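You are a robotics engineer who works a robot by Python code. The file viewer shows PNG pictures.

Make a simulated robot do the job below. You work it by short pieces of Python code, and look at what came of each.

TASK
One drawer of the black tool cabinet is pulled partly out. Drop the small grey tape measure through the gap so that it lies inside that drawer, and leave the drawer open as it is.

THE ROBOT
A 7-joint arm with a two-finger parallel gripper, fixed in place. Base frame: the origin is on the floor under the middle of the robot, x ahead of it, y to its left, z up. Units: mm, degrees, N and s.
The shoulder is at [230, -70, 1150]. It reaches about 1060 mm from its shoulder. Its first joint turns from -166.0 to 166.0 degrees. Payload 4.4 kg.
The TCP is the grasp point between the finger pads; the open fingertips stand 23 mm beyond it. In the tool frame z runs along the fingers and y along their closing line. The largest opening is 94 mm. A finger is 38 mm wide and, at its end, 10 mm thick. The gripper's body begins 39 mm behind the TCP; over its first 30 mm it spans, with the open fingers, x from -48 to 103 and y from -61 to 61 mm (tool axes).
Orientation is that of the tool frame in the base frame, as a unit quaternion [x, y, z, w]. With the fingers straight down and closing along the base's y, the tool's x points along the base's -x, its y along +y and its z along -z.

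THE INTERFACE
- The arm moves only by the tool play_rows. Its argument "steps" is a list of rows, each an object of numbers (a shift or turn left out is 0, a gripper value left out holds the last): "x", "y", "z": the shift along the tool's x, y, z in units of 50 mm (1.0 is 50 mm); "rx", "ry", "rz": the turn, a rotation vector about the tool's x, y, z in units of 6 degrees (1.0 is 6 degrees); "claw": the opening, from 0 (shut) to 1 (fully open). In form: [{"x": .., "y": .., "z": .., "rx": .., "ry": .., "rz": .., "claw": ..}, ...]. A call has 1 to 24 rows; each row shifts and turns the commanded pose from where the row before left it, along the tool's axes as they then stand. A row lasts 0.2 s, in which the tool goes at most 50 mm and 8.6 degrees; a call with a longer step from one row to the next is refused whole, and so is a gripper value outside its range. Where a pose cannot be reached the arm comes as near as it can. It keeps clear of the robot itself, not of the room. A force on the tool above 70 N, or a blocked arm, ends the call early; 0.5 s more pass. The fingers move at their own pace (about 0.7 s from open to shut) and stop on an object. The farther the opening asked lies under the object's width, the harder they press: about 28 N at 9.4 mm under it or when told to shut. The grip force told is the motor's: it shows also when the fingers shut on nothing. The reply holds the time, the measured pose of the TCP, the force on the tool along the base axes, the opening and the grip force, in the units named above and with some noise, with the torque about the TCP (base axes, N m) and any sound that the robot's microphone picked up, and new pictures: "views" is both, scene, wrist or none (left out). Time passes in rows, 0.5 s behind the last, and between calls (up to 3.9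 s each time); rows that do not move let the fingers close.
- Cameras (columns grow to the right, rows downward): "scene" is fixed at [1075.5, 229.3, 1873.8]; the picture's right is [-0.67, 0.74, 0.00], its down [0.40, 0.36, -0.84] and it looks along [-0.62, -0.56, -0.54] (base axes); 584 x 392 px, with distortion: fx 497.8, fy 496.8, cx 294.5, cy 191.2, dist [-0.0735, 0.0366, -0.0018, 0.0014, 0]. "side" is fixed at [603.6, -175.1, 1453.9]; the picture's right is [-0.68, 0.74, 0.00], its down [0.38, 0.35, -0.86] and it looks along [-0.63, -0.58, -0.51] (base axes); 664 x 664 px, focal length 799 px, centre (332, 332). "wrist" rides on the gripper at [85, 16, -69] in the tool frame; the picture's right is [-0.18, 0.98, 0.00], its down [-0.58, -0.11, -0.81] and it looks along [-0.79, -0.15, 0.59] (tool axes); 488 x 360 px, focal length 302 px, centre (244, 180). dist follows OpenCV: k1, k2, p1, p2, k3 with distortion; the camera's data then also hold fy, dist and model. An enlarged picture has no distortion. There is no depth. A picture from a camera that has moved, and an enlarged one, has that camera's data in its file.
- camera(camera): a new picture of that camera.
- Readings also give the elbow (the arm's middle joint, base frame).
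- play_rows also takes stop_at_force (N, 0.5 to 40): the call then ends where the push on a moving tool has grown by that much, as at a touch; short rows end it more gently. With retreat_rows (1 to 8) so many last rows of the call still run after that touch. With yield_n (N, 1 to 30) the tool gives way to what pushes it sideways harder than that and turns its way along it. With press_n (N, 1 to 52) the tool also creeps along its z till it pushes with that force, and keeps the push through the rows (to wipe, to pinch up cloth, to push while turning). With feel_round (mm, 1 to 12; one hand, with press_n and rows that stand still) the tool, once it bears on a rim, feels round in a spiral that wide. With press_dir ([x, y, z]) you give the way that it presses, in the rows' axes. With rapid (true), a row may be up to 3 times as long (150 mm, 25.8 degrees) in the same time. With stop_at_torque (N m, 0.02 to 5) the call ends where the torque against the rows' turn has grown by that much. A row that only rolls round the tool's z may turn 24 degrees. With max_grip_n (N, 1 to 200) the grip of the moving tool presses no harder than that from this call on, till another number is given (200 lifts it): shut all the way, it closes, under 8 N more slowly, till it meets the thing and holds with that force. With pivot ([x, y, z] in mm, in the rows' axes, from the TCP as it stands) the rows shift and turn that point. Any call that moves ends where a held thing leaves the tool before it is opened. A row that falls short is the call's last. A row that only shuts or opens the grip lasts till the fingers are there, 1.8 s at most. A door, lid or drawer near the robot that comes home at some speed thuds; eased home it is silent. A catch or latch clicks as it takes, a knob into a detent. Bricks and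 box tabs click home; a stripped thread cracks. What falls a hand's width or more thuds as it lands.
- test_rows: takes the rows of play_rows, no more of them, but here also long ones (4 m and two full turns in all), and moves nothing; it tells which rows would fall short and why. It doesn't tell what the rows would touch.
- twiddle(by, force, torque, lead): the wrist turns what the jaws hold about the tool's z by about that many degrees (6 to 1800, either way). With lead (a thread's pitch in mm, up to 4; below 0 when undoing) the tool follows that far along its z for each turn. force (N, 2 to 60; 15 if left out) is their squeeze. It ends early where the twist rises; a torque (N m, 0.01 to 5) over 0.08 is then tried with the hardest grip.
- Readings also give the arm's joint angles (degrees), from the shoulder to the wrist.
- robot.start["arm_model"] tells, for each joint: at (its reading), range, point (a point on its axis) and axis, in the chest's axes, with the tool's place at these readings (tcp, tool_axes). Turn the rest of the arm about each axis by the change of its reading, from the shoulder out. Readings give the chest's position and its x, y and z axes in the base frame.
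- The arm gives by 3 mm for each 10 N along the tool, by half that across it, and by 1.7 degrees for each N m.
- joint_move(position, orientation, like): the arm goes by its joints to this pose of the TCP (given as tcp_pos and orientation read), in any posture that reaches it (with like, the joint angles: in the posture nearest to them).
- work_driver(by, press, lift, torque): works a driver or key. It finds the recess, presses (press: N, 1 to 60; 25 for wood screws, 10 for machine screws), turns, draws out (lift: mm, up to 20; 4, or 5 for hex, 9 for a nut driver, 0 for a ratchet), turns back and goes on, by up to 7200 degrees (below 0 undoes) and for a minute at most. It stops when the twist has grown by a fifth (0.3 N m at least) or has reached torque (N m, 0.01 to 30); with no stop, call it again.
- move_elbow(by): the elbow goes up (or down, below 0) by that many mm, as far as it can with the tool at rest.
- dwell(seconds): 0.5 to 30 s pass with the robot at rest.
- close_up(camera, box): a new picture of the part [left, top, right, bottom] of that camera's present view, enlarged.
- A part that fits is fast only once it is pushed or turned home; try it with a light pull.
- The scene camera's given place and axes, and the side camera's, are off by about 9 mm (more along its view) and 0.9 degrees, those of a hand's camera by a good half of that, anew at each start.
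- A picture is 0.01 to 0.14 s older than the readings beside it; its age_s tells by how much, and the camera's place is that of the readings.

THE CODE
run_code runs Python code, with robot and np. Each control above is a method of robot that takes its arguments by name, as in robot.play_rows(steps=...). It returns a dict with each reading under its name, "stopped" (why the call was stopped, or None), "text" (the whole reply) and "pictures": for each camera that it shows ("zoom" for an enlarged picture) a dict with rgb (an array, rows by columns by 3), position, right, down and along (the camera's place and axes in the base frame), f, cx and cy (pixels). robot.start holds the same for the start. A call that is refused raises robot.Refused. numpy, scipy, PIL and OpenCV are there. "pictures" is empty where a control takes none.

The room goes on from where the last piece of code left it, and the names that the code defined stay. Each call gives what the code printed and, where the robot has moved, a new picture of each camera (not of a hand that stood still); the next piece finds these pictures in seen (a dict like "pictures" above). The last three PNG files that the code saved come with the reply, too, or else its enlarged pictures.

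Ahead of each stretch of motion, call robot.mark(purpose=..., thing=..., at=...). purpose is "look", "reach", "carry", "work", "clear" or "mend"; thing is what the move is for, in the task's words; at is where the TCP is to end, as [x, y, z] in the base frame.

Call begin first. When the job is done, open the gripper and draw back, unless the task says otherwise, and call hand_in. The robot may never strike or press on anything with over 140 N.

Request:
begin()

```text
The code runs in /workdir/runs/start0.
t: 0.0
tcp_pos: [232.6, -466.3, 1222.6]
orientation: [0.0, 1.0, -0.001, 0.0]
ft_force: [0.1, 0.3, -0.5]
moment: [0.0, 0.01, 0.0]
width: 94.2
finger_force: 0.1
joint angles: [88.2, -0.2, -1.6, 127.3, 0.0, 52.9, -89.7]
elbow: [227.1, -111.9, 1614.8]
chest position: [232.3, -1.4, 1149.8]
chest axes: [[1.0, 0.0, -0.0008], [0.0, 1.0, 0.0007], [0.0008, -0.0007, 1.0]]
at 0 s; pictures: scene, wrist, side
```

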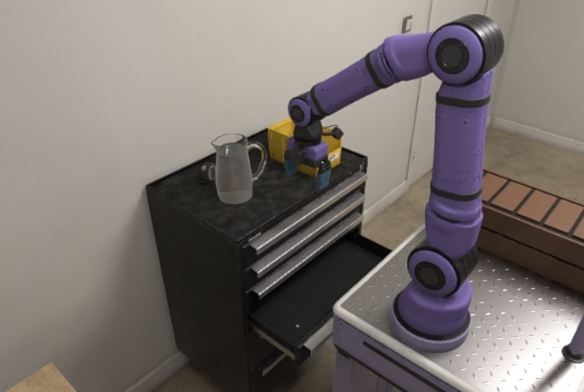

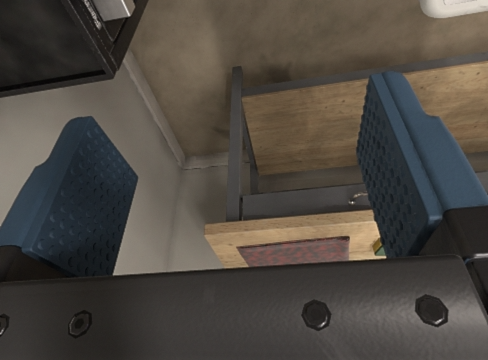

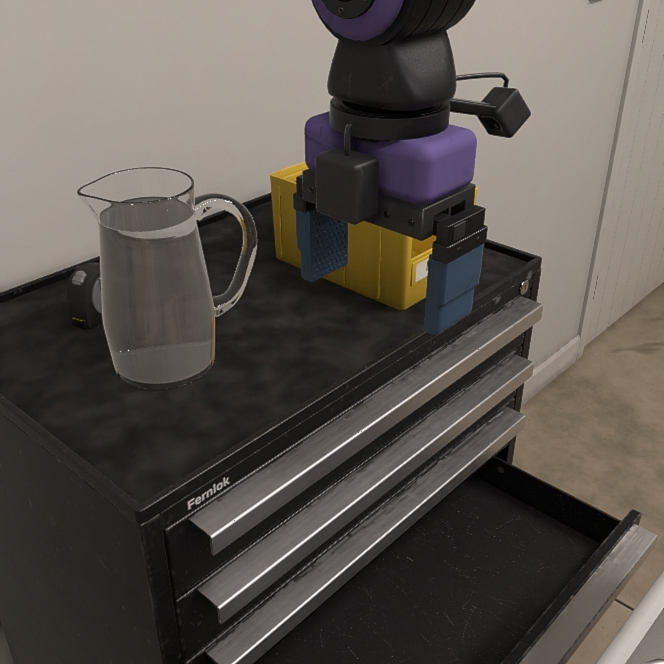

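```python
import numpy as np, cv2
from PIL import Image
print(robot.start.keys())
print(robot.start['arm_model'])
for k,v in robot.start['pictures'].items():
    print(k,{a:b for a,b in v.items() if a!='rgb'})
def sv(p,name):
    Image.fromarray(np.asarray(p['rgb']).astype(np.uint8)).save(name)
a=robot.close_up(camera='side',box=[30,230,150,350]); z1=a['pictures']['zoom']; sv(z1,'z1.png')
a=robot.close_up(camera='scene',box=[175,140,250,210]); z2=a['pictures']['zoom']; sv(z2,'z2.png')
a=robot.close_up(camera='scene',box=[130,100,420,390]); z3=a['pictures']['zoom']; sv(z3,'z3.png')
print({a:b for a,b in z1.items() if a!='rgb'}, z1['rgb'].shape)
```

```text
dict_keys(['stopped', 'text', 't', 'tcp_pos', 'orientation', 'ft_force', 'moment', 'width', 'finger_force', 'joint angles', 'elbow', 'chest position', 'chest axes', 'pictures', 'arm_model'])
{'at': [88.16, -0.21, -1.55, 127.28, -0.01, 52.94, -89.7], 'range': [[-164.0, 164.0], [-84.0, 118.0], [-147.0, 147.0], [2.0, 147.0], [-164.0, 164.0], [-115.0, 115.0], [-172.0, 172.0]], 'point': [[-0.8, -69.3, -159.5], [-0.9, -69.2, 0.5], [-1.0, -68.6, 140.4], [-1.1, -109.1, 467.1], [-0.4, -239.9, 420.8], [0.9, -464.4, 251.4], [0.9, -464.5, 181.4]], 'axis': [[0.0008, -0.0007, -1.0], [0.9995, 0.0321, 0.0008], [-0.0009, 0.0043, 1.0], [1.0, 0.005, 0.0009], [0.0045, -0.7983, -0.6022], [1.0, 0.0051, 0.0007], [0.0007, -0.0006, -1.0]], 'slides': [False, False, False, False, False, False, False], 'tcp': [1.0, -464.5, 74.4], 'tool_axes': [[-1.0, 0.0001, -0.0007], [0.0001, 1.0, -0.0006], [0.0007, -0.0006, -1.0]]}
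scene {'position': array([1075.5,  229.3, 1873.8]), 'right': array([-0.6681,  0.744 ,  0.    ]), 'down': array([ 0.4038,  0.3626, -0.8399]), 'along': array([-0.6249, -0.5611, -0.5428]), 'f': 497.8, 'cx': 294.5, 'cy': 191.2, 'fy': 496.8, 'dist': array([-0.0735,  0.0366, -0.0018,  0.0014,  0.    ]), 'model': 'radial', 'age_s': 0.101}
wrist {'position': array([ 149.1, -450.4, 1291.7]), 'right': array([ 1.852e-01,  9.827e-01, -1.000e-04]), 'down': array([ 0.5819, -0.1096,  0.8059]), 'along': array([ 0.7919, -0.1493, -0.5921]), 'f': 302.0, 'cx': 244.0, 'cy': 180.0, 'age_s': 0.044}
side {'position': array([ 603.6, -175.1, 1453.9]), 'right': array([-0.6772,  0.7358,  0.    ]), 'down': array([ 0.3783,  0.3482, -0.8577]), 'along': array([-0.631 , -0.5808, -0.5142]), 'f': 798.6, 'cx': 332.0, 'cy': 332.0, 'age_s': 0.066}
{'position': array([ 603.6, -175.1, 1453.9]), 'right': array([-0.6772,  0.7358,  0.    ]), 'down': array([ 0.3783,  0.3482, -0.8577]), 'along': array([-0.631 , -0.5808, -0.5142]), 'f': 4419.0, 'cx': 1671.1, 'cy': 564.4, 'age_s': 0.066} (664, 664, 3)
at 0 s; pictures: z1.png, z2.png, z3.png
```

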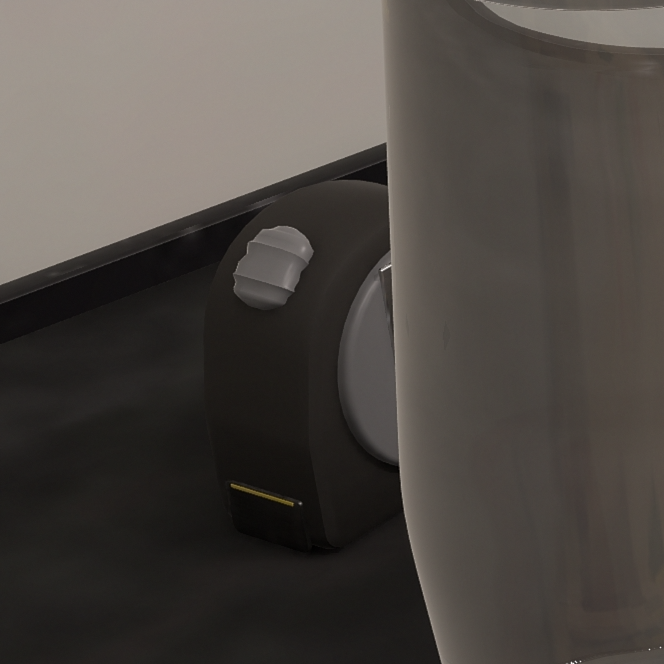

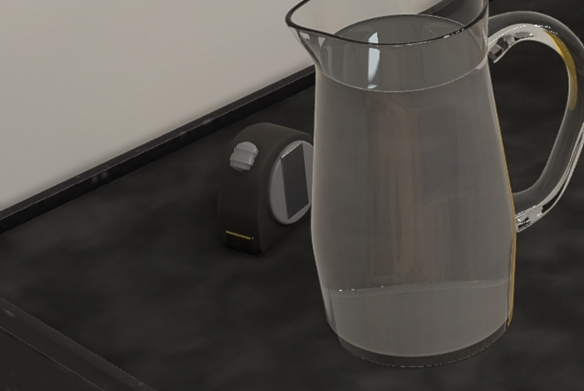

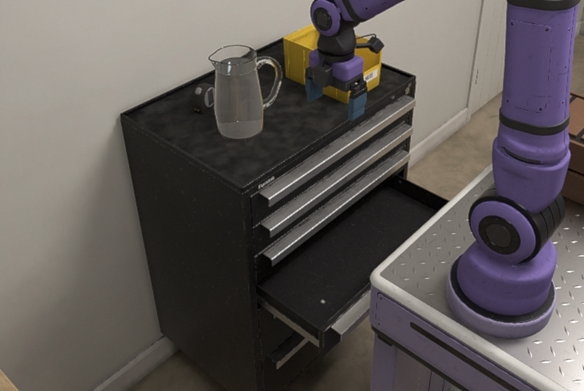

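```python
Z={}
def cu(cam,box,name):
    a=robot.close_up(camera=cam,box=box); p=a['pictures']['zoom']; Z[name]=p
    im=np.asarray(p['rgb']).astype(float)/255
    im=(im**0.6*255).astype(np.uint8)
    Image.fromarray(im).save(name+'.png'); return p
def big(cam,W,H,n,name):
    # mosaic in undistorted pinhole
    base=robot.start['pictures'][cam] if cam!='wrist' else robot.camera(camera='wrist')['pictures']['wrist']
    f=base['f']*n; cx=base['cx']*n; cy=base['cy']*n
    out=np.zeros((H*n,W*n,3),np.uint8)
    for i in range(n):
        for j in range(n):
            box=[W*i/n,H*j/n,W*(i+1)/n,H*(j+1)/n]
            box=[max(0,box[0]-6),max(0,box[1]-6),min(W,box[2]+6),min(H,box[3]+6)]
            p=robot.close_up(camera=cam,box=box)['pictures']['zoom']
            s=f/p['f']
            M=np.array([[s,0,cx-s*p['cx']+0.5*(s-1)],[0,s,cy-s*p['cy']+0.5*(s-1)]])
            im=np.asarray(p['rgb']).astype(np.uint8)
            w=cv2.warpAffine(im,M,(W*n,H*n),flags=cv2.INTER_CUBIC,borderMode=cv2.BORDER_REPLICATE)
            m=cv2.warpAffine(np.ones(im.shape[:2],np.uint8),M,(W*n,H*n),flags=cv2.INTER_NEAREST)
            out[m>0]=w[m>0]
    q={k:p[k] for k in ['position','right','down','along']}; q.update(f=f,cx=cx,cy=cy,rgb=out); Z[name]=q
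    Image.fromarray(((out/255)**0.6*255).astype(np.uint8)).save(name+'.png')
    return q
big('scene',584,392,3,'S3'); big('side',664,664,2,'D2'); big('wrist',488,360,2,'W0')
print({k:v for k,v in Z['S3'].items() if k!='rgb'})
```

```text
{'position': array([1075.5,  229.3, 1873.8]), 'right': array([-0.6681,  0.744 ,  0.    ]), 'down': array([ 0.4038,  0.3626, -0.8399]), 'along': array([-0.6249, -0.5611, -0.5428]), 'f': 1493.4, 'cx': 883.5, 'cy': 573.5999999999999}
at 0 s; pictures: S3.png, D2.png, W0.png
```

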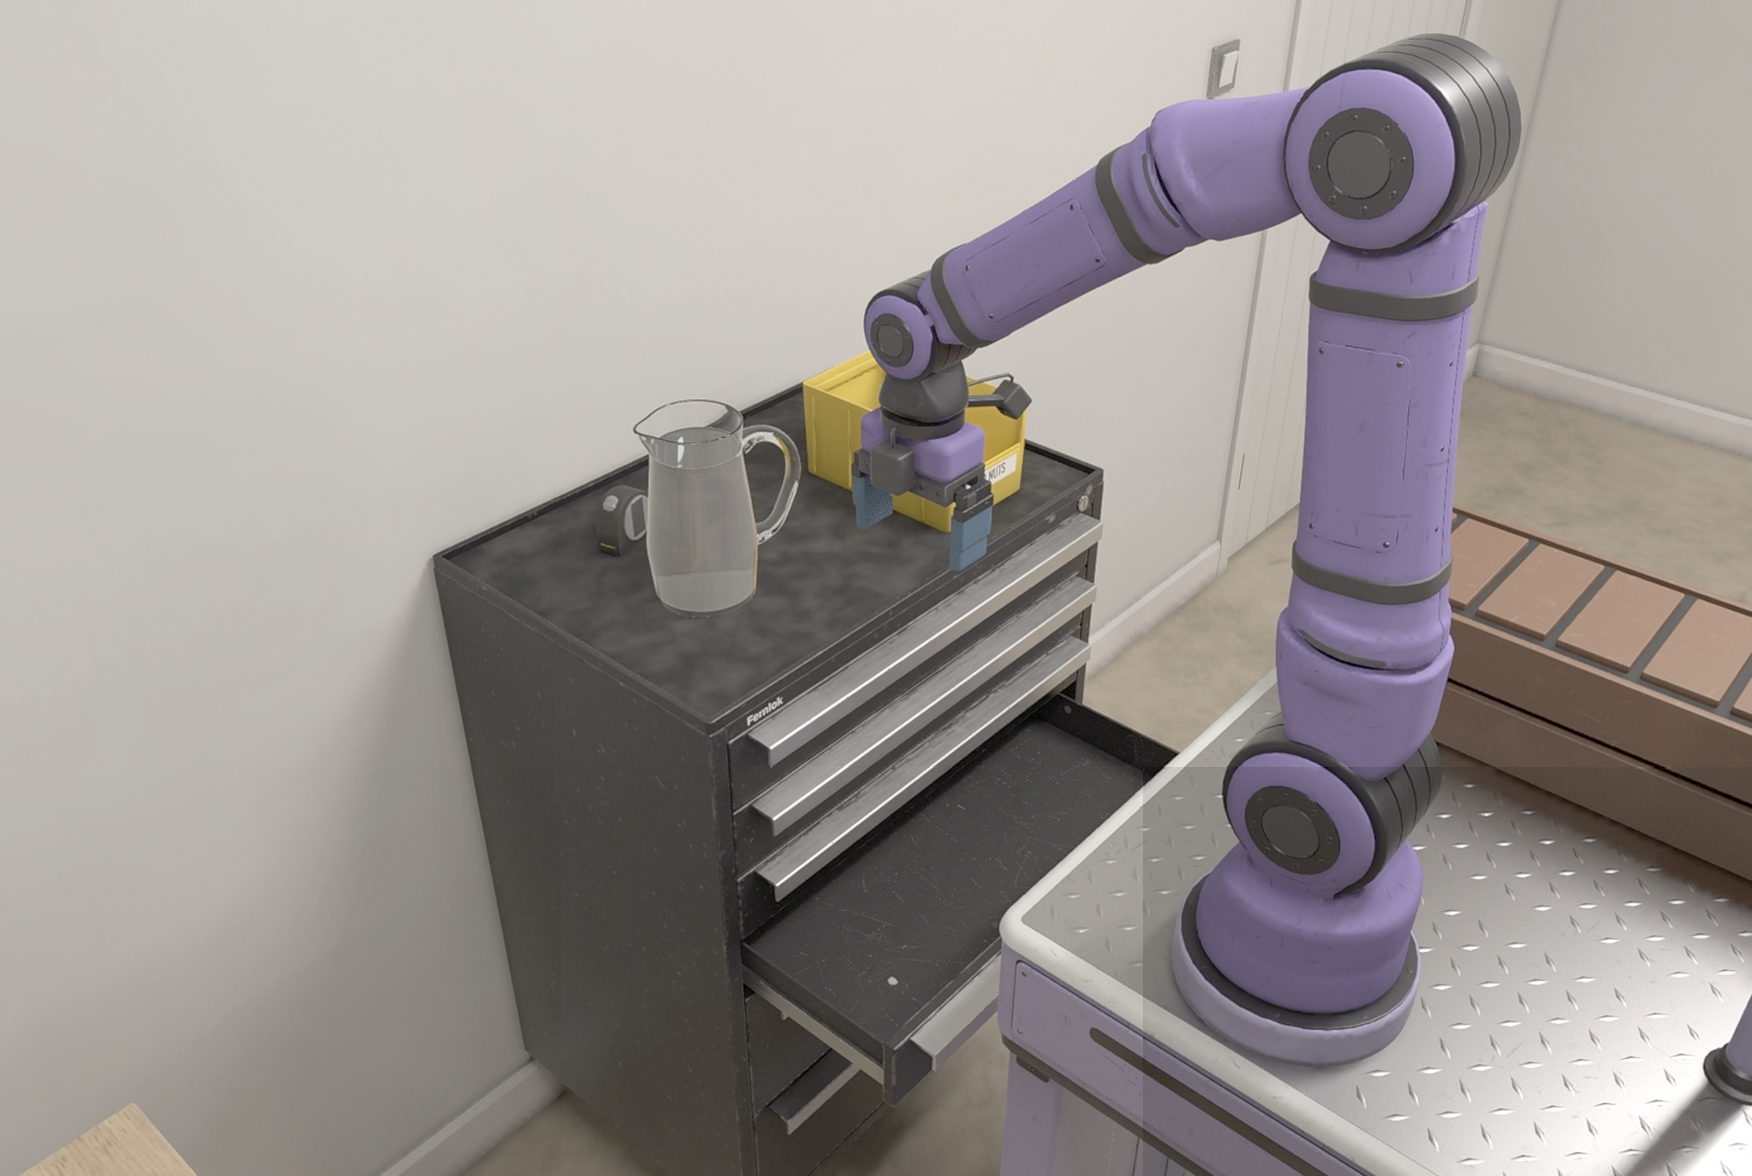

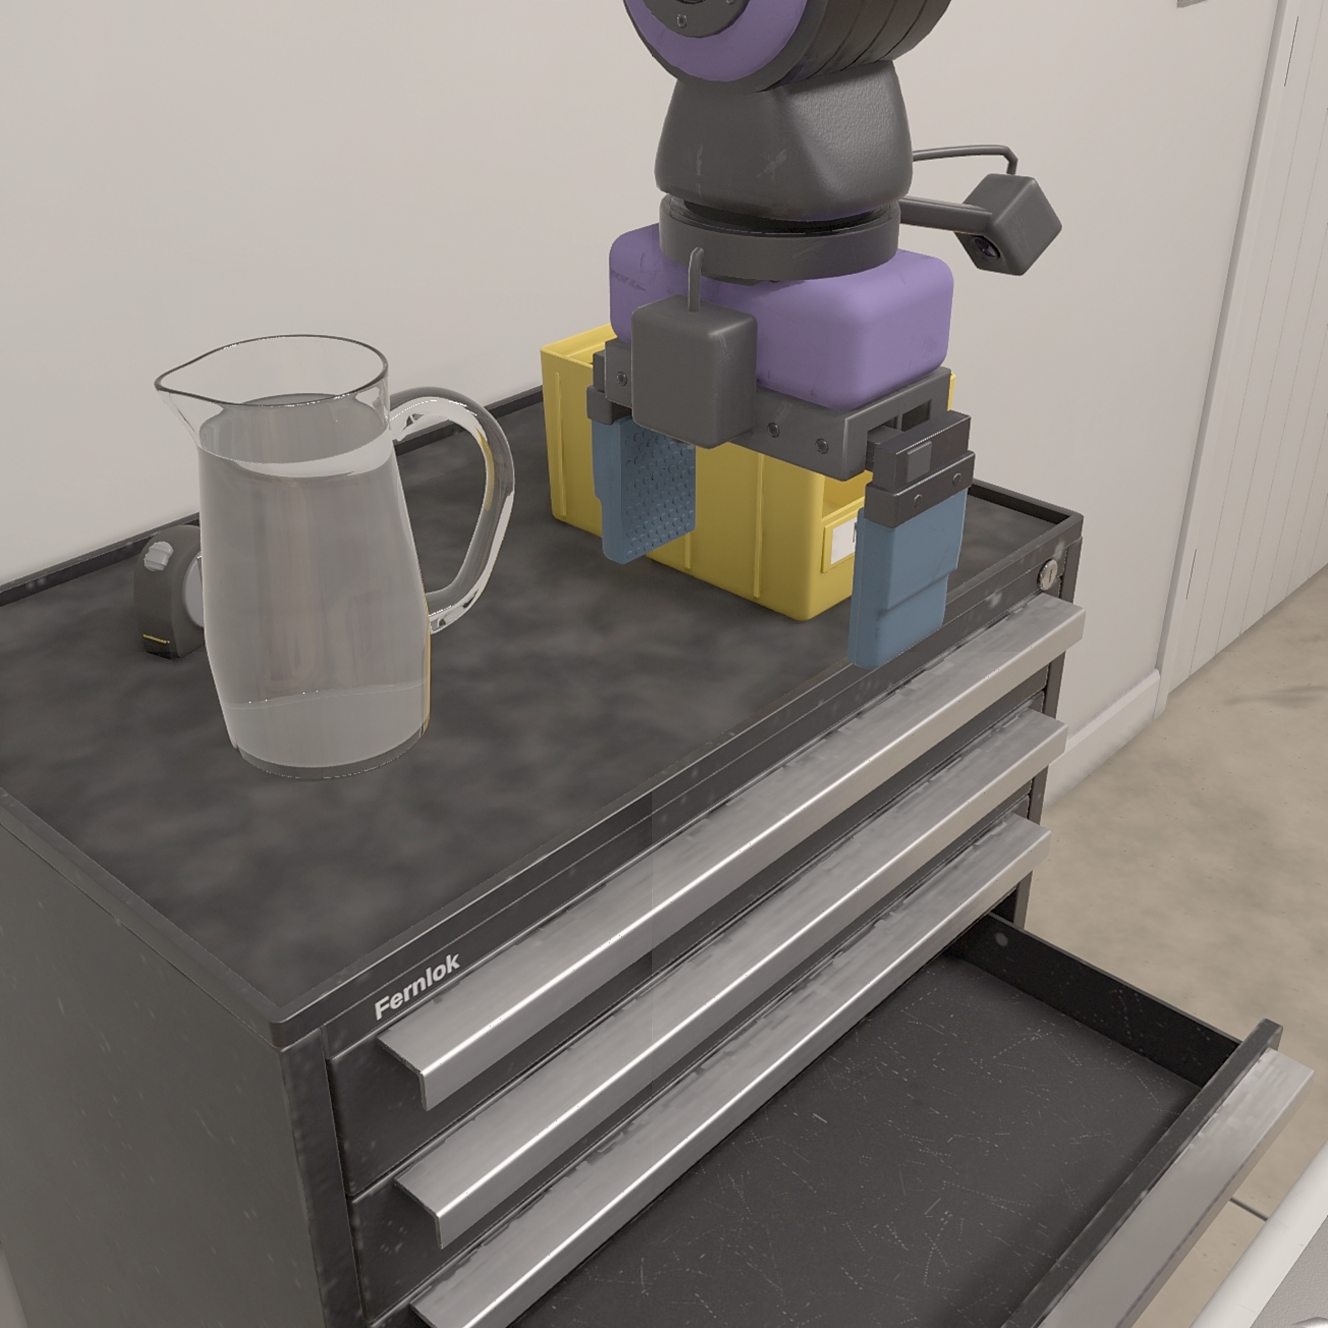

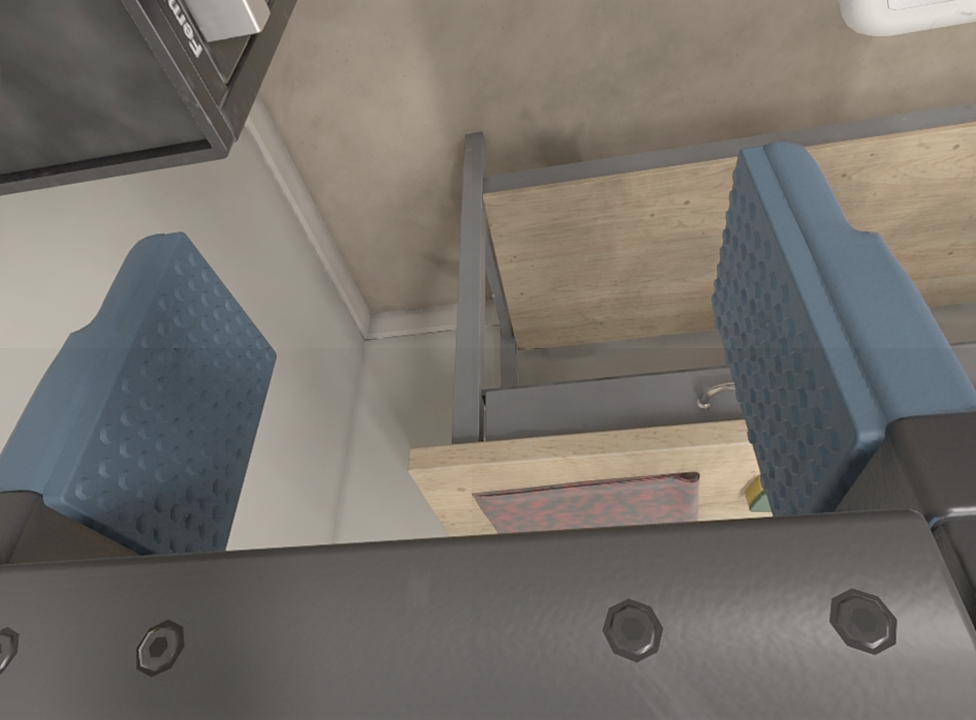

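```python
from scipy.spatial.transform import Rotation as Rot
from scipy.optimize import least_squares
np.set_printoptions(precision=1,suppress=True)
def ray(p,uv):
    d=np.array(p['along'])+np.array(p['right'])*(uv[0]-p['cx'])/p['f']+np.array(p['down'])*(uv[1]-p['cy'])/p['f']
    return np.array(p['position'],float),d/np.linalg.norm(d)
def tri(*obs):
    A=np.zeros((3,3));b=np.zeros(3);R=[]
    for p,uv in obs:
        o,d=ray(p,uv);M=np.eye(3)-np.outer(d,d);A+=M;b+=M@o;R.append((o,M))
    x=np.linalg.solve(A,b)
    return x,[round(float(np.linalg.norm(M@(x-o))),1) for o,M in R]
def onp(p,uv,v,ax=2):
    o,d=ray(p,uv);return o+d*(v-o[ax])/d[ax]
def proj(p,X):
    v=np.array(X,float)-p['position'];z=v@p['along']
    return np.stack([p['cx']+p['f']*(v@p['right'])/z,p['cy']+p['f']*(v@p['down'])/z],-1)
S,D,W=Z['S3'],Z['D2'],Z['W0']
print('corner',tri((S,(709,725)),(D,(277,1025)),(W,(228,152))))
print('corner SD',tri((S,(709,725)),(D,(277,1025))))
print('corner DW',tri((D,(277,1025)),(W,(228,152))))
print('F',tri((S,(749,722)),(D,(381,1008)),(W,(193,50))))
print('far corner',tri((S,(1103,468)),(D,(1083,515))))
print('floor corner', onp(S,(527,1052),0),onp(S,(562,1090),0),onp(S,(1222,572),0),onp(D,(1160,715),0))
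for z in (980,1000,1020):
    print(z,[onp(S,uv,z) for uv in [(709,725),(1103,468),(434,555)]],[onp(D,uv,z) for uv in [(277,1025),(1083,515)]])
t=np.array(robot.start['tcp_pos'])
for dx in (19,-19):
  for dy in (-57,-47,47,57):
    X=t+[dx,dy,-23];print(dx,dy,proj(S,X),proj(D,X),proj(W,X))
```

```text
corner (array([ 341.3, -651.6,  963.8]), [4.4, 5.0, 0.7])
corner SD (array([ 326.1, -673.3,  941.1]), [3.9, 3.9])
corner DW (array([ 339.9, -648.4,  964.9]), [2.5, 2.5])
F (array([ 289.5, -650.5,  938.3]), [4.9, 6.2, 1.4])
far corner (array([-224. , -591.6, 1033.1]), [6.6, 6.6])
floor corner [  299.9 -1207.6     0. ] [  307.7 -1110.8     0. ] [-1610.4 -1129.1     0. ] [-1622.5 -1091.      0. ]
980 [array([ 355.4, -640.8,  980. ]), array([-314.3, -653.4,  980. ]), array([  355.5, -1096.4,   980. ])] [array([ 348.3, -630.5,  980. ]), array([-317.5, -633.8,  980. ])]
1000 [array([ 371.5, -621.3, 1000. ]), array([-283.2, -633.6, 1000. ]), array([  371.6, -1066.7,  1000. ])] [array([ 359.1, -611.3, 1000. ]), array([-278.7, -614.4, 1000. ])]
1020 [array([ 387.6, -601.8, 1020. ]), array([-252.1, -613.9, 1020. ]), array([  387.7, -1037. ,  1020. ])] [array([ 369.9, -592. , 1020. ]), array([-239.8, -595.1, 1020. ])]
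19 -57 [872.6 528.5] [612.7 559.6] [271.1 332.9]
19 -47 [881.1 532.5] [633.5 568.6] [309.7 328. ]
19 47 [965.  571.7] [853.5 663.7] [716.4 277.1]
19 57 [974.3 576. ] [879.8 675.1] [764.8 271. ]
-19 -57 [901.4 512.1] [685.8 524.3] [178.5 211.2]
-19 -47 [909.9 515.9] [706.5 532.5] [226.1 203.5]
-19 47 [993.3 553.6] [924.  619.5] [742.3 120.1]
-19 57 [1002.6  557.8] [949.8 629.8] [805.8 109.9]
at 0 s; pictures: none, as the robot has not moved
```

```python
for z in (950,960):
    print(z,'tape',onp(S,(608,554),z),onp(D,(160,654),z),'jug',onp(S,(706,586),z),onp(D,(332,730),z))
def crops(cam,big_,n,pts,name,half=10,size=400):
    # pts in big-mosaic coords; returns tiles rendered in big coords
    tiles=[]
    base=robot.start['pictures'][cam]
    for (u,v) in pts:
        # distort for scene
        x=(u-big_['cx'])/big_['f'];y=(v-big_['cy'])/big_['f']
        if cam=='scene':
            k1,k2,p1,p2,_=base['dist'];r2=x*x+y*y;g=1+k1*r2+k2*r2*r2
            x,y=x*g+2*p1*x*y+p2*(r2+2*x*x),y*g+p1*(r2+2*y*y)+2*p2*x*y
        U=base['cx']+base['f']*x;V=base['cy']+base['f']*y
        Hh,Ww=base['rgb'].shape[:2]
        hw=max(Ww/12,half/n*1.5);hh=max(Hh/12,half/n*1.5)
        l=min(max(0,U-hw),Ww-2*hw);t_=min(max(0,V-hh),Hh-2*hh)
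        p=robot.close_up(camera=cam,box=[l,t_,l+2*hw,t_+2*hh])['pictures']['zoom']
        k=size/(2*half); f=big_['f']*k; cx=(big_['cx']-(u-half))*k; cy=(big_['cy']-(v-half))*k
        s=f/p['f'];M=np.array([[s,0,cx-s*p['cx']+0.5*(s-1)],[0,s,cy-s*p['cy']+0.5*(s-1)]])
        w=cv2.warpAffine(np.asarray(p['rgb']).astype(np.uint8),M,(size,size),flags=cv2.INTER_CUBIC)
        w=((w/255)**0.5*255).astype(np.uint8)
        st=10 if half<=40 else 20
        for g in range(int(np.ceil((u-half)/st))*st,int(u+half)+1,st):
            X=int(round((g-(u-half))*k));cv2.line(w,(X,0),(X,8),(255,0,0),1);cv2.putText(w,str(g),(X-12,20),0,0.35,(255,0,0),1)
            for h in range(int(np.ceil((v-half)/st))*st,int(v+half)+1,st):
                Y=int(round((h-(v-half))*k));cv2.circle(w,(X,Y),1,(0,255,255),-1)
        for h in range(int(np.ceil((v-half)/st))*st,int(v+half)+1,st):
            Y=int(round((h-(v-half))*k));cv2.putText(w,str(h),(2,Y+4),0,0.35,(255,0,0),1)
        tiles.append(w)
    c=min(len(tiles),4)
    while len(tiles)%c: tiles.append(np.zeros_like(tiles[0]))
    Image.fromarray(np.vstack([np.hstack(tiles[i:i+c]) for i in range(0,len(tiles),c)])).save(name)
crops('scene',S,3,[(709,725),(1103,468),(434,555),(765,745),(872,515),(970,555),(895,1045),(770,880),(1095,530),(1065,700),(545,1065),(810,385)],'c1.png',half=30)
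crops('side',D,2,[(277,1025),(1075,515),(405,1065),(640,545),(885,645),(1285,1045),(1065,615),(425,1210),(985,925),(1215,1075),(550,350),(400,1000)],'c2.png',half=50)
crops('wrist',W,2,[(228,152),(230,50),(170,240),(270,350),(765,160),(720,300)],'c3.png',half=50)
```

```text
950 tape [ 194.8 -992.1  950. ] [ 188.  -982.4  950. ] jug [ 164.5 -857.1  950. ] [ 168.5 -834.6  950. ]
960 tape [ 204.4 -978.9  960. ] [ 196.2 -966.3  960. ] jug [ 174.4 -845.3  960. ] [ 177.1 -821.5  960. ]
at 0 s; pictures: c1.png, c2.png, c3.png
```

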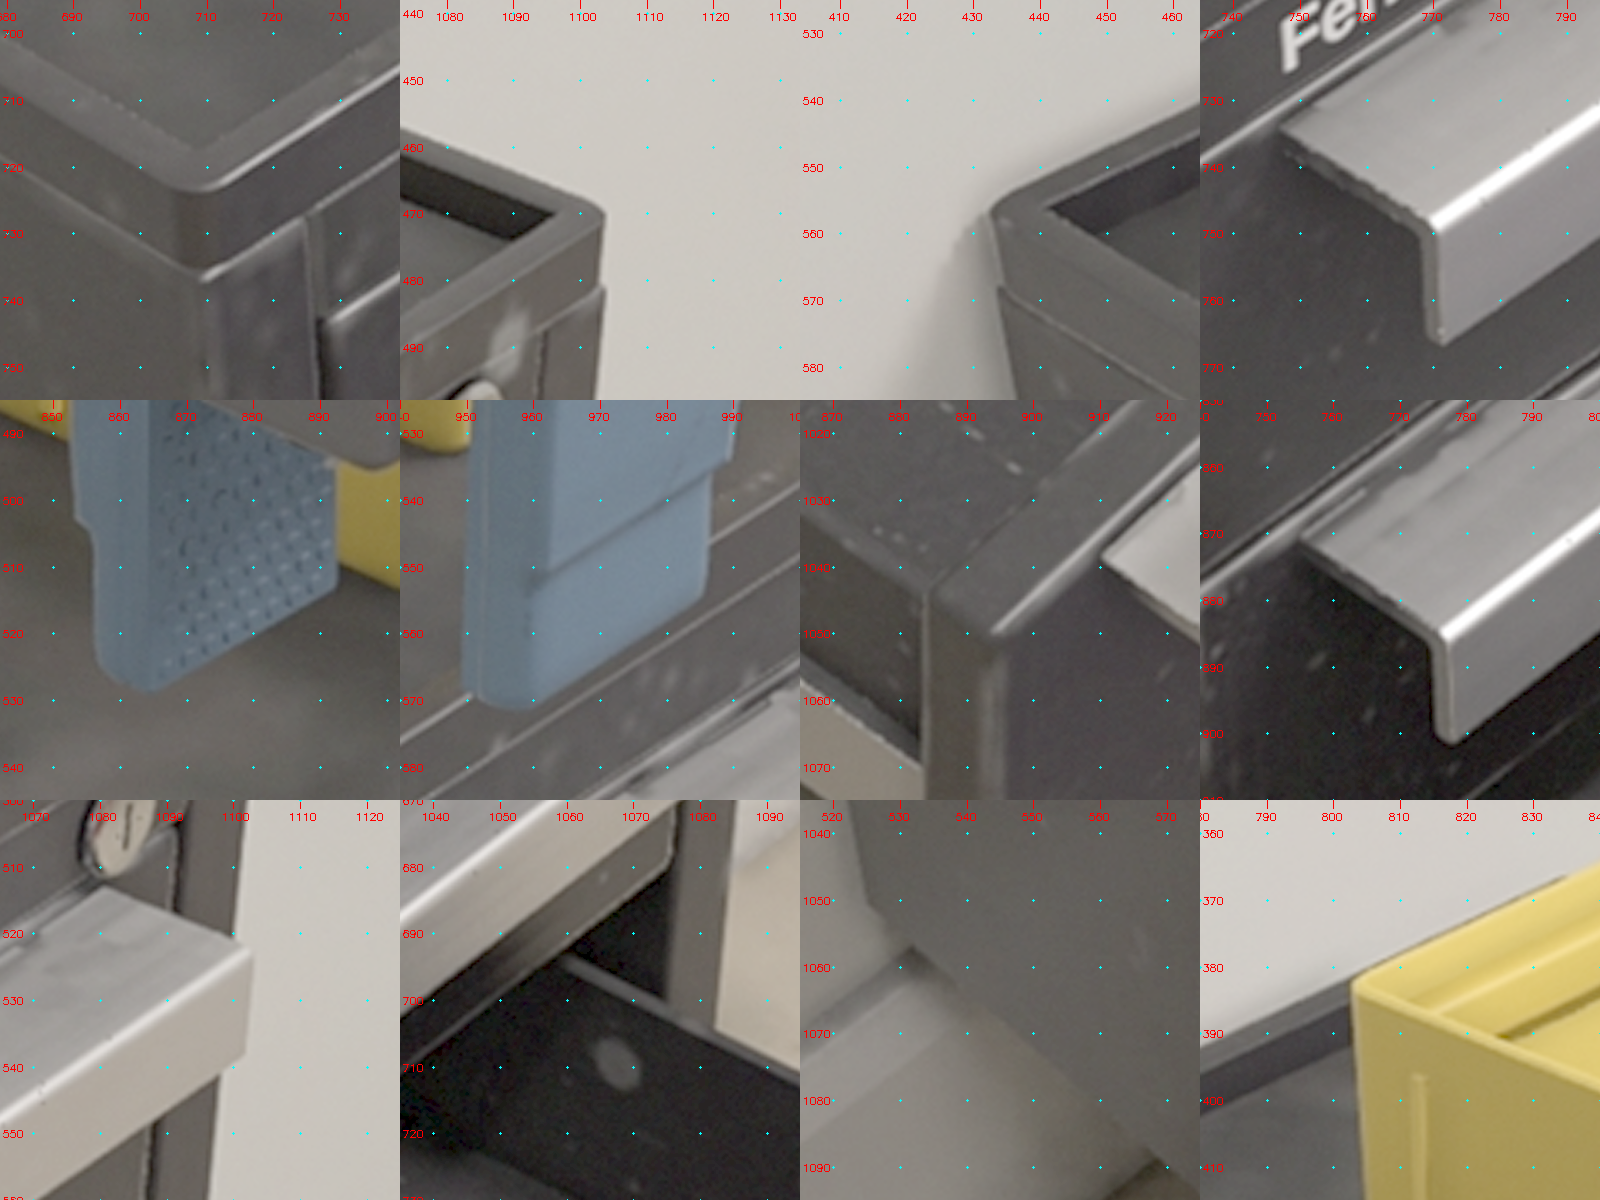

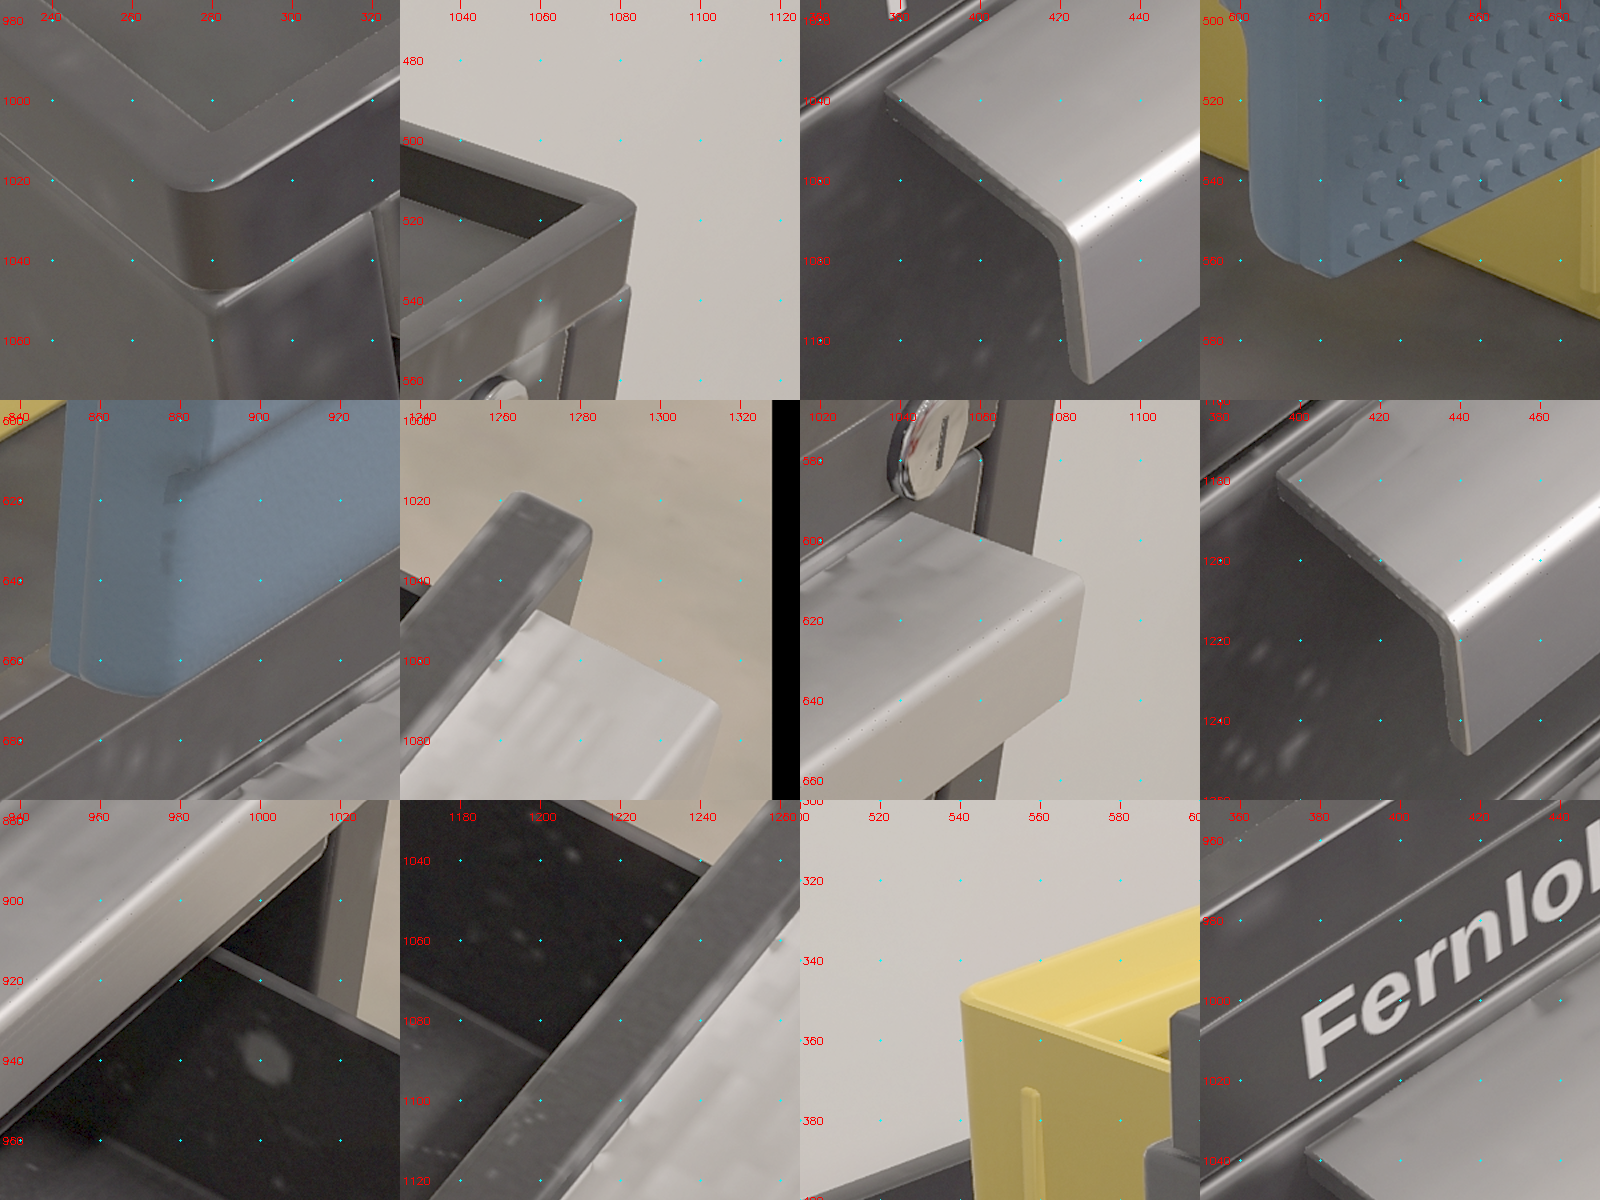

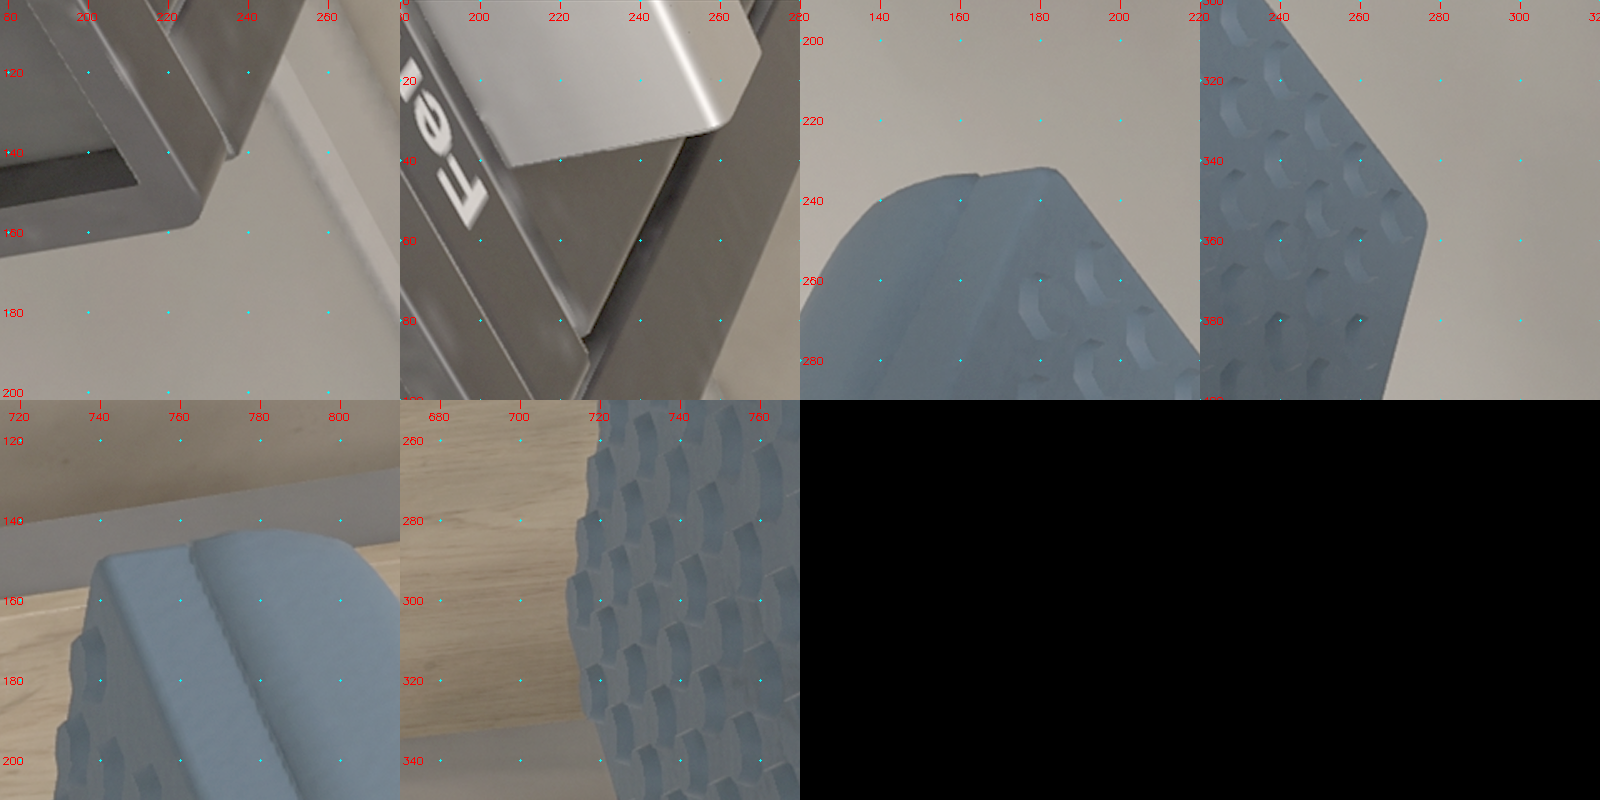

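```python
def adj(p,d):
    R=Rot.from_rotvec(np.radians(d[3:6])).as_matrix()
    q=dict(p);q['position']=np.array(p['position'])+d[:3]
    for k in('right','down','along'):q[k]=R@np.array(p[k])
    return q
def adjw(p,d):
    # correction in camera's own axes
    B=np.stack([p['right'],p['down'],p['along']],1)
    return adj(p,np.r_[B@d[:3],B@d[3:6]])
st=robot.start;AM=st['arm_model']
CP=np.array(st['chest position']);CA=np.array(st['chest axes']).T
P0=dict(x0=335,y0=-655,zt=965,psi=0,Lw=670,Ld=450,hx=-30,hy=8,hz1=-45,hy2=45,hd=22,hz2=-130,hz3=-215,hz4=-300,pull=250,fx=-15,fz=-295,ft=18,
        Fx=-40,Fy=8,Fz=-30,bx=-400,by=-300,bz=120,dx=-640,dy=20,dz=-330,fw=18.5,fl=22.5,j2=70,j4=70,j6=45)
def cab(P,v):
    return np.array([P['x0'],P['y0'],P['zt']])+Rot.from_euler('z',P['psi'],degrees=True).apply(v)
t0=np.array(st['tcp_pos'])
def model(P):
    g=lambda *v:cab(P,v); p=type('o',(),P)
    J=lambda i,o:CP+CA@(np.array(AM['point'][i])+o*np.array(AM['axis'][i]))
    return [
    (g(0,0,0),dict(S=(708.7,717.7),D=(280,1007.5),W=(212.5,148)),1),
    (g(-p.Lw,0,0),dict(S=(1096.3,470),D=(1071.5,516.5)),1),
    (g(0,-p.Ld,0),dict(S=(440.2,556.2)),1),
    (g(p.hx,p.hy,p.hz1),dict(S=(747.2,734.3),D=(376.5,1037.5),W=(208,41.5)),1),
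    (g(-p.Lw-p.hx,p.hy,p.hz1),dict(S=(1080.3,513),D=(1043,593)),1),
    (g(p.hx,p.hy2,p.hz1-p.hd),dict(S=(771.7,766.8),D=(428,1110.5),W=(270.2,13)),1),
    (g(-p.Lw-p.hx,p.hy2,p.hz1-p.hd),dict(S=(1101.7,537.8),D=(1082,638.5)),1),
    (g(p.hx,p.hy,p.hz2),dict(D=(394.5,1176.5)),1),
    (g(p.hx,p.hy2,p.hz2-p.hd),dict(D=(442.5,1248.5)),1),
    (g(p.hx,p.hy,p.hz3),dict(S=(755.2,870.8)),1),
    (g(p.hx,p.hy2,p.hz3-p.hd),dict(S=(778,901.5)),1),
    (g(p.Fx,p.Fy,p.Fz),dict(S=(748,725.7),D=(377,1019.5),W=(202,49)),1),
    (g(p.bx,p.by,p.bz),dict(S=(803.5,383),D=(541,349)),2),
    (g(p.dx,p.dy,p.dz),dict(S=(1067.5,709.5),D=(1001,939.5)),1),
    (g(p.hx,p.hy+p.pull,p.hz4),dict(S=(910.5,1038.5)),1),
    (g(-p.Lw-p.hx,p.hy+p.pull,p.hz4),dict(D=(1269.5,1047.5)),1),
    (g(p.fx,p.hy+p.pull,p.fz),dict(S=(894.5,1050.5)),2),
    (g(-p.Lw-p.fx,p.hy+p.pull,p.fz),dict(D=(1284,1027)),2),
    (g(p.fx,p.hy+p.pull-p.ft,p.fz),dict(S=(884,1043)),2),
    (g(-p.Lw-p.fx,p.hy+p.pull-p.ft,p.fz),dict(D=(1263.5,1016.5)),2),
    (t0+[p.fw,-47.7,-p.fl],dict(S=(865.5,529),D=(624.5,564.5),W=(277.5,354)),3),
    (t0+[-p.fw,-47.7,-p.fl],dict(S=(893,513),D=(694,530),W=(183,231)),3),
    (t0+[p.fw,47.7,-p.fl],dict(S=(949,569),D=(847.5,661.5),W=(714,305)),3),
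    (t0+[-p.fw,47.7,-p.fl],dict(W=(739,149)),3),
    (J(1,p.j2),dict(S=(1292,829)),5),(J(3,p.j4),dict(S=(1358,165)),5),(J(5,p.j6),dict(S=(888,341)),5),
    ]
def solve(model,P0,views,pri=lambda P:[]):
    keys=list(P0)
    def un(x):
        P=dict(zip(keys,x[18:]))
        C={k:(adj(v,x[:6]) if k[0]=='S' else adj(v,x[6:12]) if k[0]=='D' else adjw(v,x[12:18])) for k,v in views.items()}
        return P,C
    def res(x):
        P,C=un(x);r=[]
        for X,o,w in model(P):
            for k,uv in o.items(): r+=list((proj(C[k],X)-uv)/(w*{'S':0.5,'D':0.8,'W':1.0}[k[0]]))
        r+=list(x[:3]/7)+list(x[3:6]/0.6)+list(x[6:9]/7)+list(x[9:12]/0.6)+list(x[12:15]/4)+list(x[15:18]/0.35)
        r+=[(P['fw']-18.7)/0.7,(P['fl']-23)/0.7]+list(pri(P))
        return np.array(r)
    s=least_squares(res,np.r_[np.zeros(18),[P0[k] for k in keys]])
    sd=np.sqrt(np.diag(np.linalg.pinv(s.jac.T@s.jac)))
    print('cost',s.cost,len(s.fun),'max',np.abs(s.fun).max());print(np.round(s.x[:18].reshape(3,6),2).tolist())
    print({k:(round(float(v),1),round(float(e),1)) for k,v,e in zip(keys,s.x[18:],sd[18:])})
    return s.x[:18],*un(s.x)
dc,P,C=solve(model,P0,dict(S=S,D=D,W=W))
```

```text
cost 10.069187392101071 112 max 1.7322053252648868
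[[4.17, 3.02, 3.52, 0.23, 0.06, -0.62], [-5.02, 0.57, -2.59, -0.02, -0.01, 0.06], [3.86, -6.15, 6.93, 0.17, 0.18, -0.26]]
{'x0': (332.0, 1.2), 'y0': (-646.4, 1.5), 'zt': (969.0, 1.8), 'psi': (0.1, 0.2), 'Lw': (662.8, 2.5), 'Ld': (443.2, 1.9), 'hx': (-41.0, 0.3), 'hy': (8.5, 0.4), 'hz1': (-41.1, 0.5), 'hy2': (42.1, 0.5), 'hd': (23.2, 0.4), 'hz2': (-133.9, 0.9), 'hz3': (-228.1, 1.0), 'hz4': (-321.4, 1.4), 'pull': (219.5, 1.0), 'fx': (-17.3, 0.8), 'fz': (-318.7, 1.5), 'ft': (15.3, 0.9), 'Fx': (-42.2, 0.4), 'Fy': (9.1, 0.6), 'Fz': (-30.5, 0.7), 'bx': (-424.7, 9.8), 'by': (-275.4, 10.1), 'bz': (117.3, 5.9), 'dx': (-636.9, 10.9), 'dy': (5.5, 6.0), 'dz': (-362.4, 9.8), 'fw': (18.5, 0.3), 'fl': (22.8, 0.6), 'j2': (62.4, 3.3), 'j4': (56.5, 4.5), 'j6': (43.8, 2.9)}
at 0 s; pictures: none, as the robot has not moved
```

```python
Sc,Dc=C['S'],C['D']
print('mat',onp(Sc,(446.5,560),P['y0']-P['Ld'],1),onp(Dc,(1058,525),P['x0']-P['Lw'],0))
print('drawer far wall top', onp(Dc,(1241,1044),P['y0']+P['hy']+P['pull']-P['ft']-1,1))
xw=onp(Dc,(1241,1044),P['y0']+P['hy']+P['pull']-P['ft']-1,1)[0]
print('floor',onp(Dc,(1202,1089),xw,0),onp(Dc,(962,960),xw,0))
crops('scene',S,3,[(622,520),(690,430),(705,580),(770,480)],'c1.png',half=60,size=480)
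crops('side',D,2,[(170,590)],'c2.png',half=80,size=800)
crops('scene',S,3,[(622,520)],'c3.png',half=40,size=800)
for z in (940,960,980): print('stand',onp(Sc,(1003,925),z),onp(Sc,(1275,672),z),onp(Dc,(1328,1145),z),onp(Dc,(1190,1328),z),onp(Sc,(1296,950),z))
```

```text
mat [  325.9 -1089.6   960.3] [-330.8 -656.4  959.3]
drawer far wall top [-277.3 -434.6  649.9]
floor [-277.3 -453.4  593.3] [-277.3 -659.1  592.6]
stand [ 335.6 -282.1  940. ] [-138.  -286.5  940. ] [  70.3 -287.8  940. ] [ 189.8 -288.8  940. ] [196.4 -82.5 940. ]
stand [ 351.5 -271.1  960. ] [-112.  -275.5  960. ] [  91.  -283.3  960. ] [ 205.8 -284.4  960. ] [215.2 -75.8 960. ]
stand [ 367.4 -260.2  980. ] [ -86.  -264.4  980. ] [ 111.7 -278.9  980. ] [ 221.7 -279.9  980. ] [234.1 -69.1 980. ]
at 0 s; pictures: c1.png, c2.png, c3.png
```

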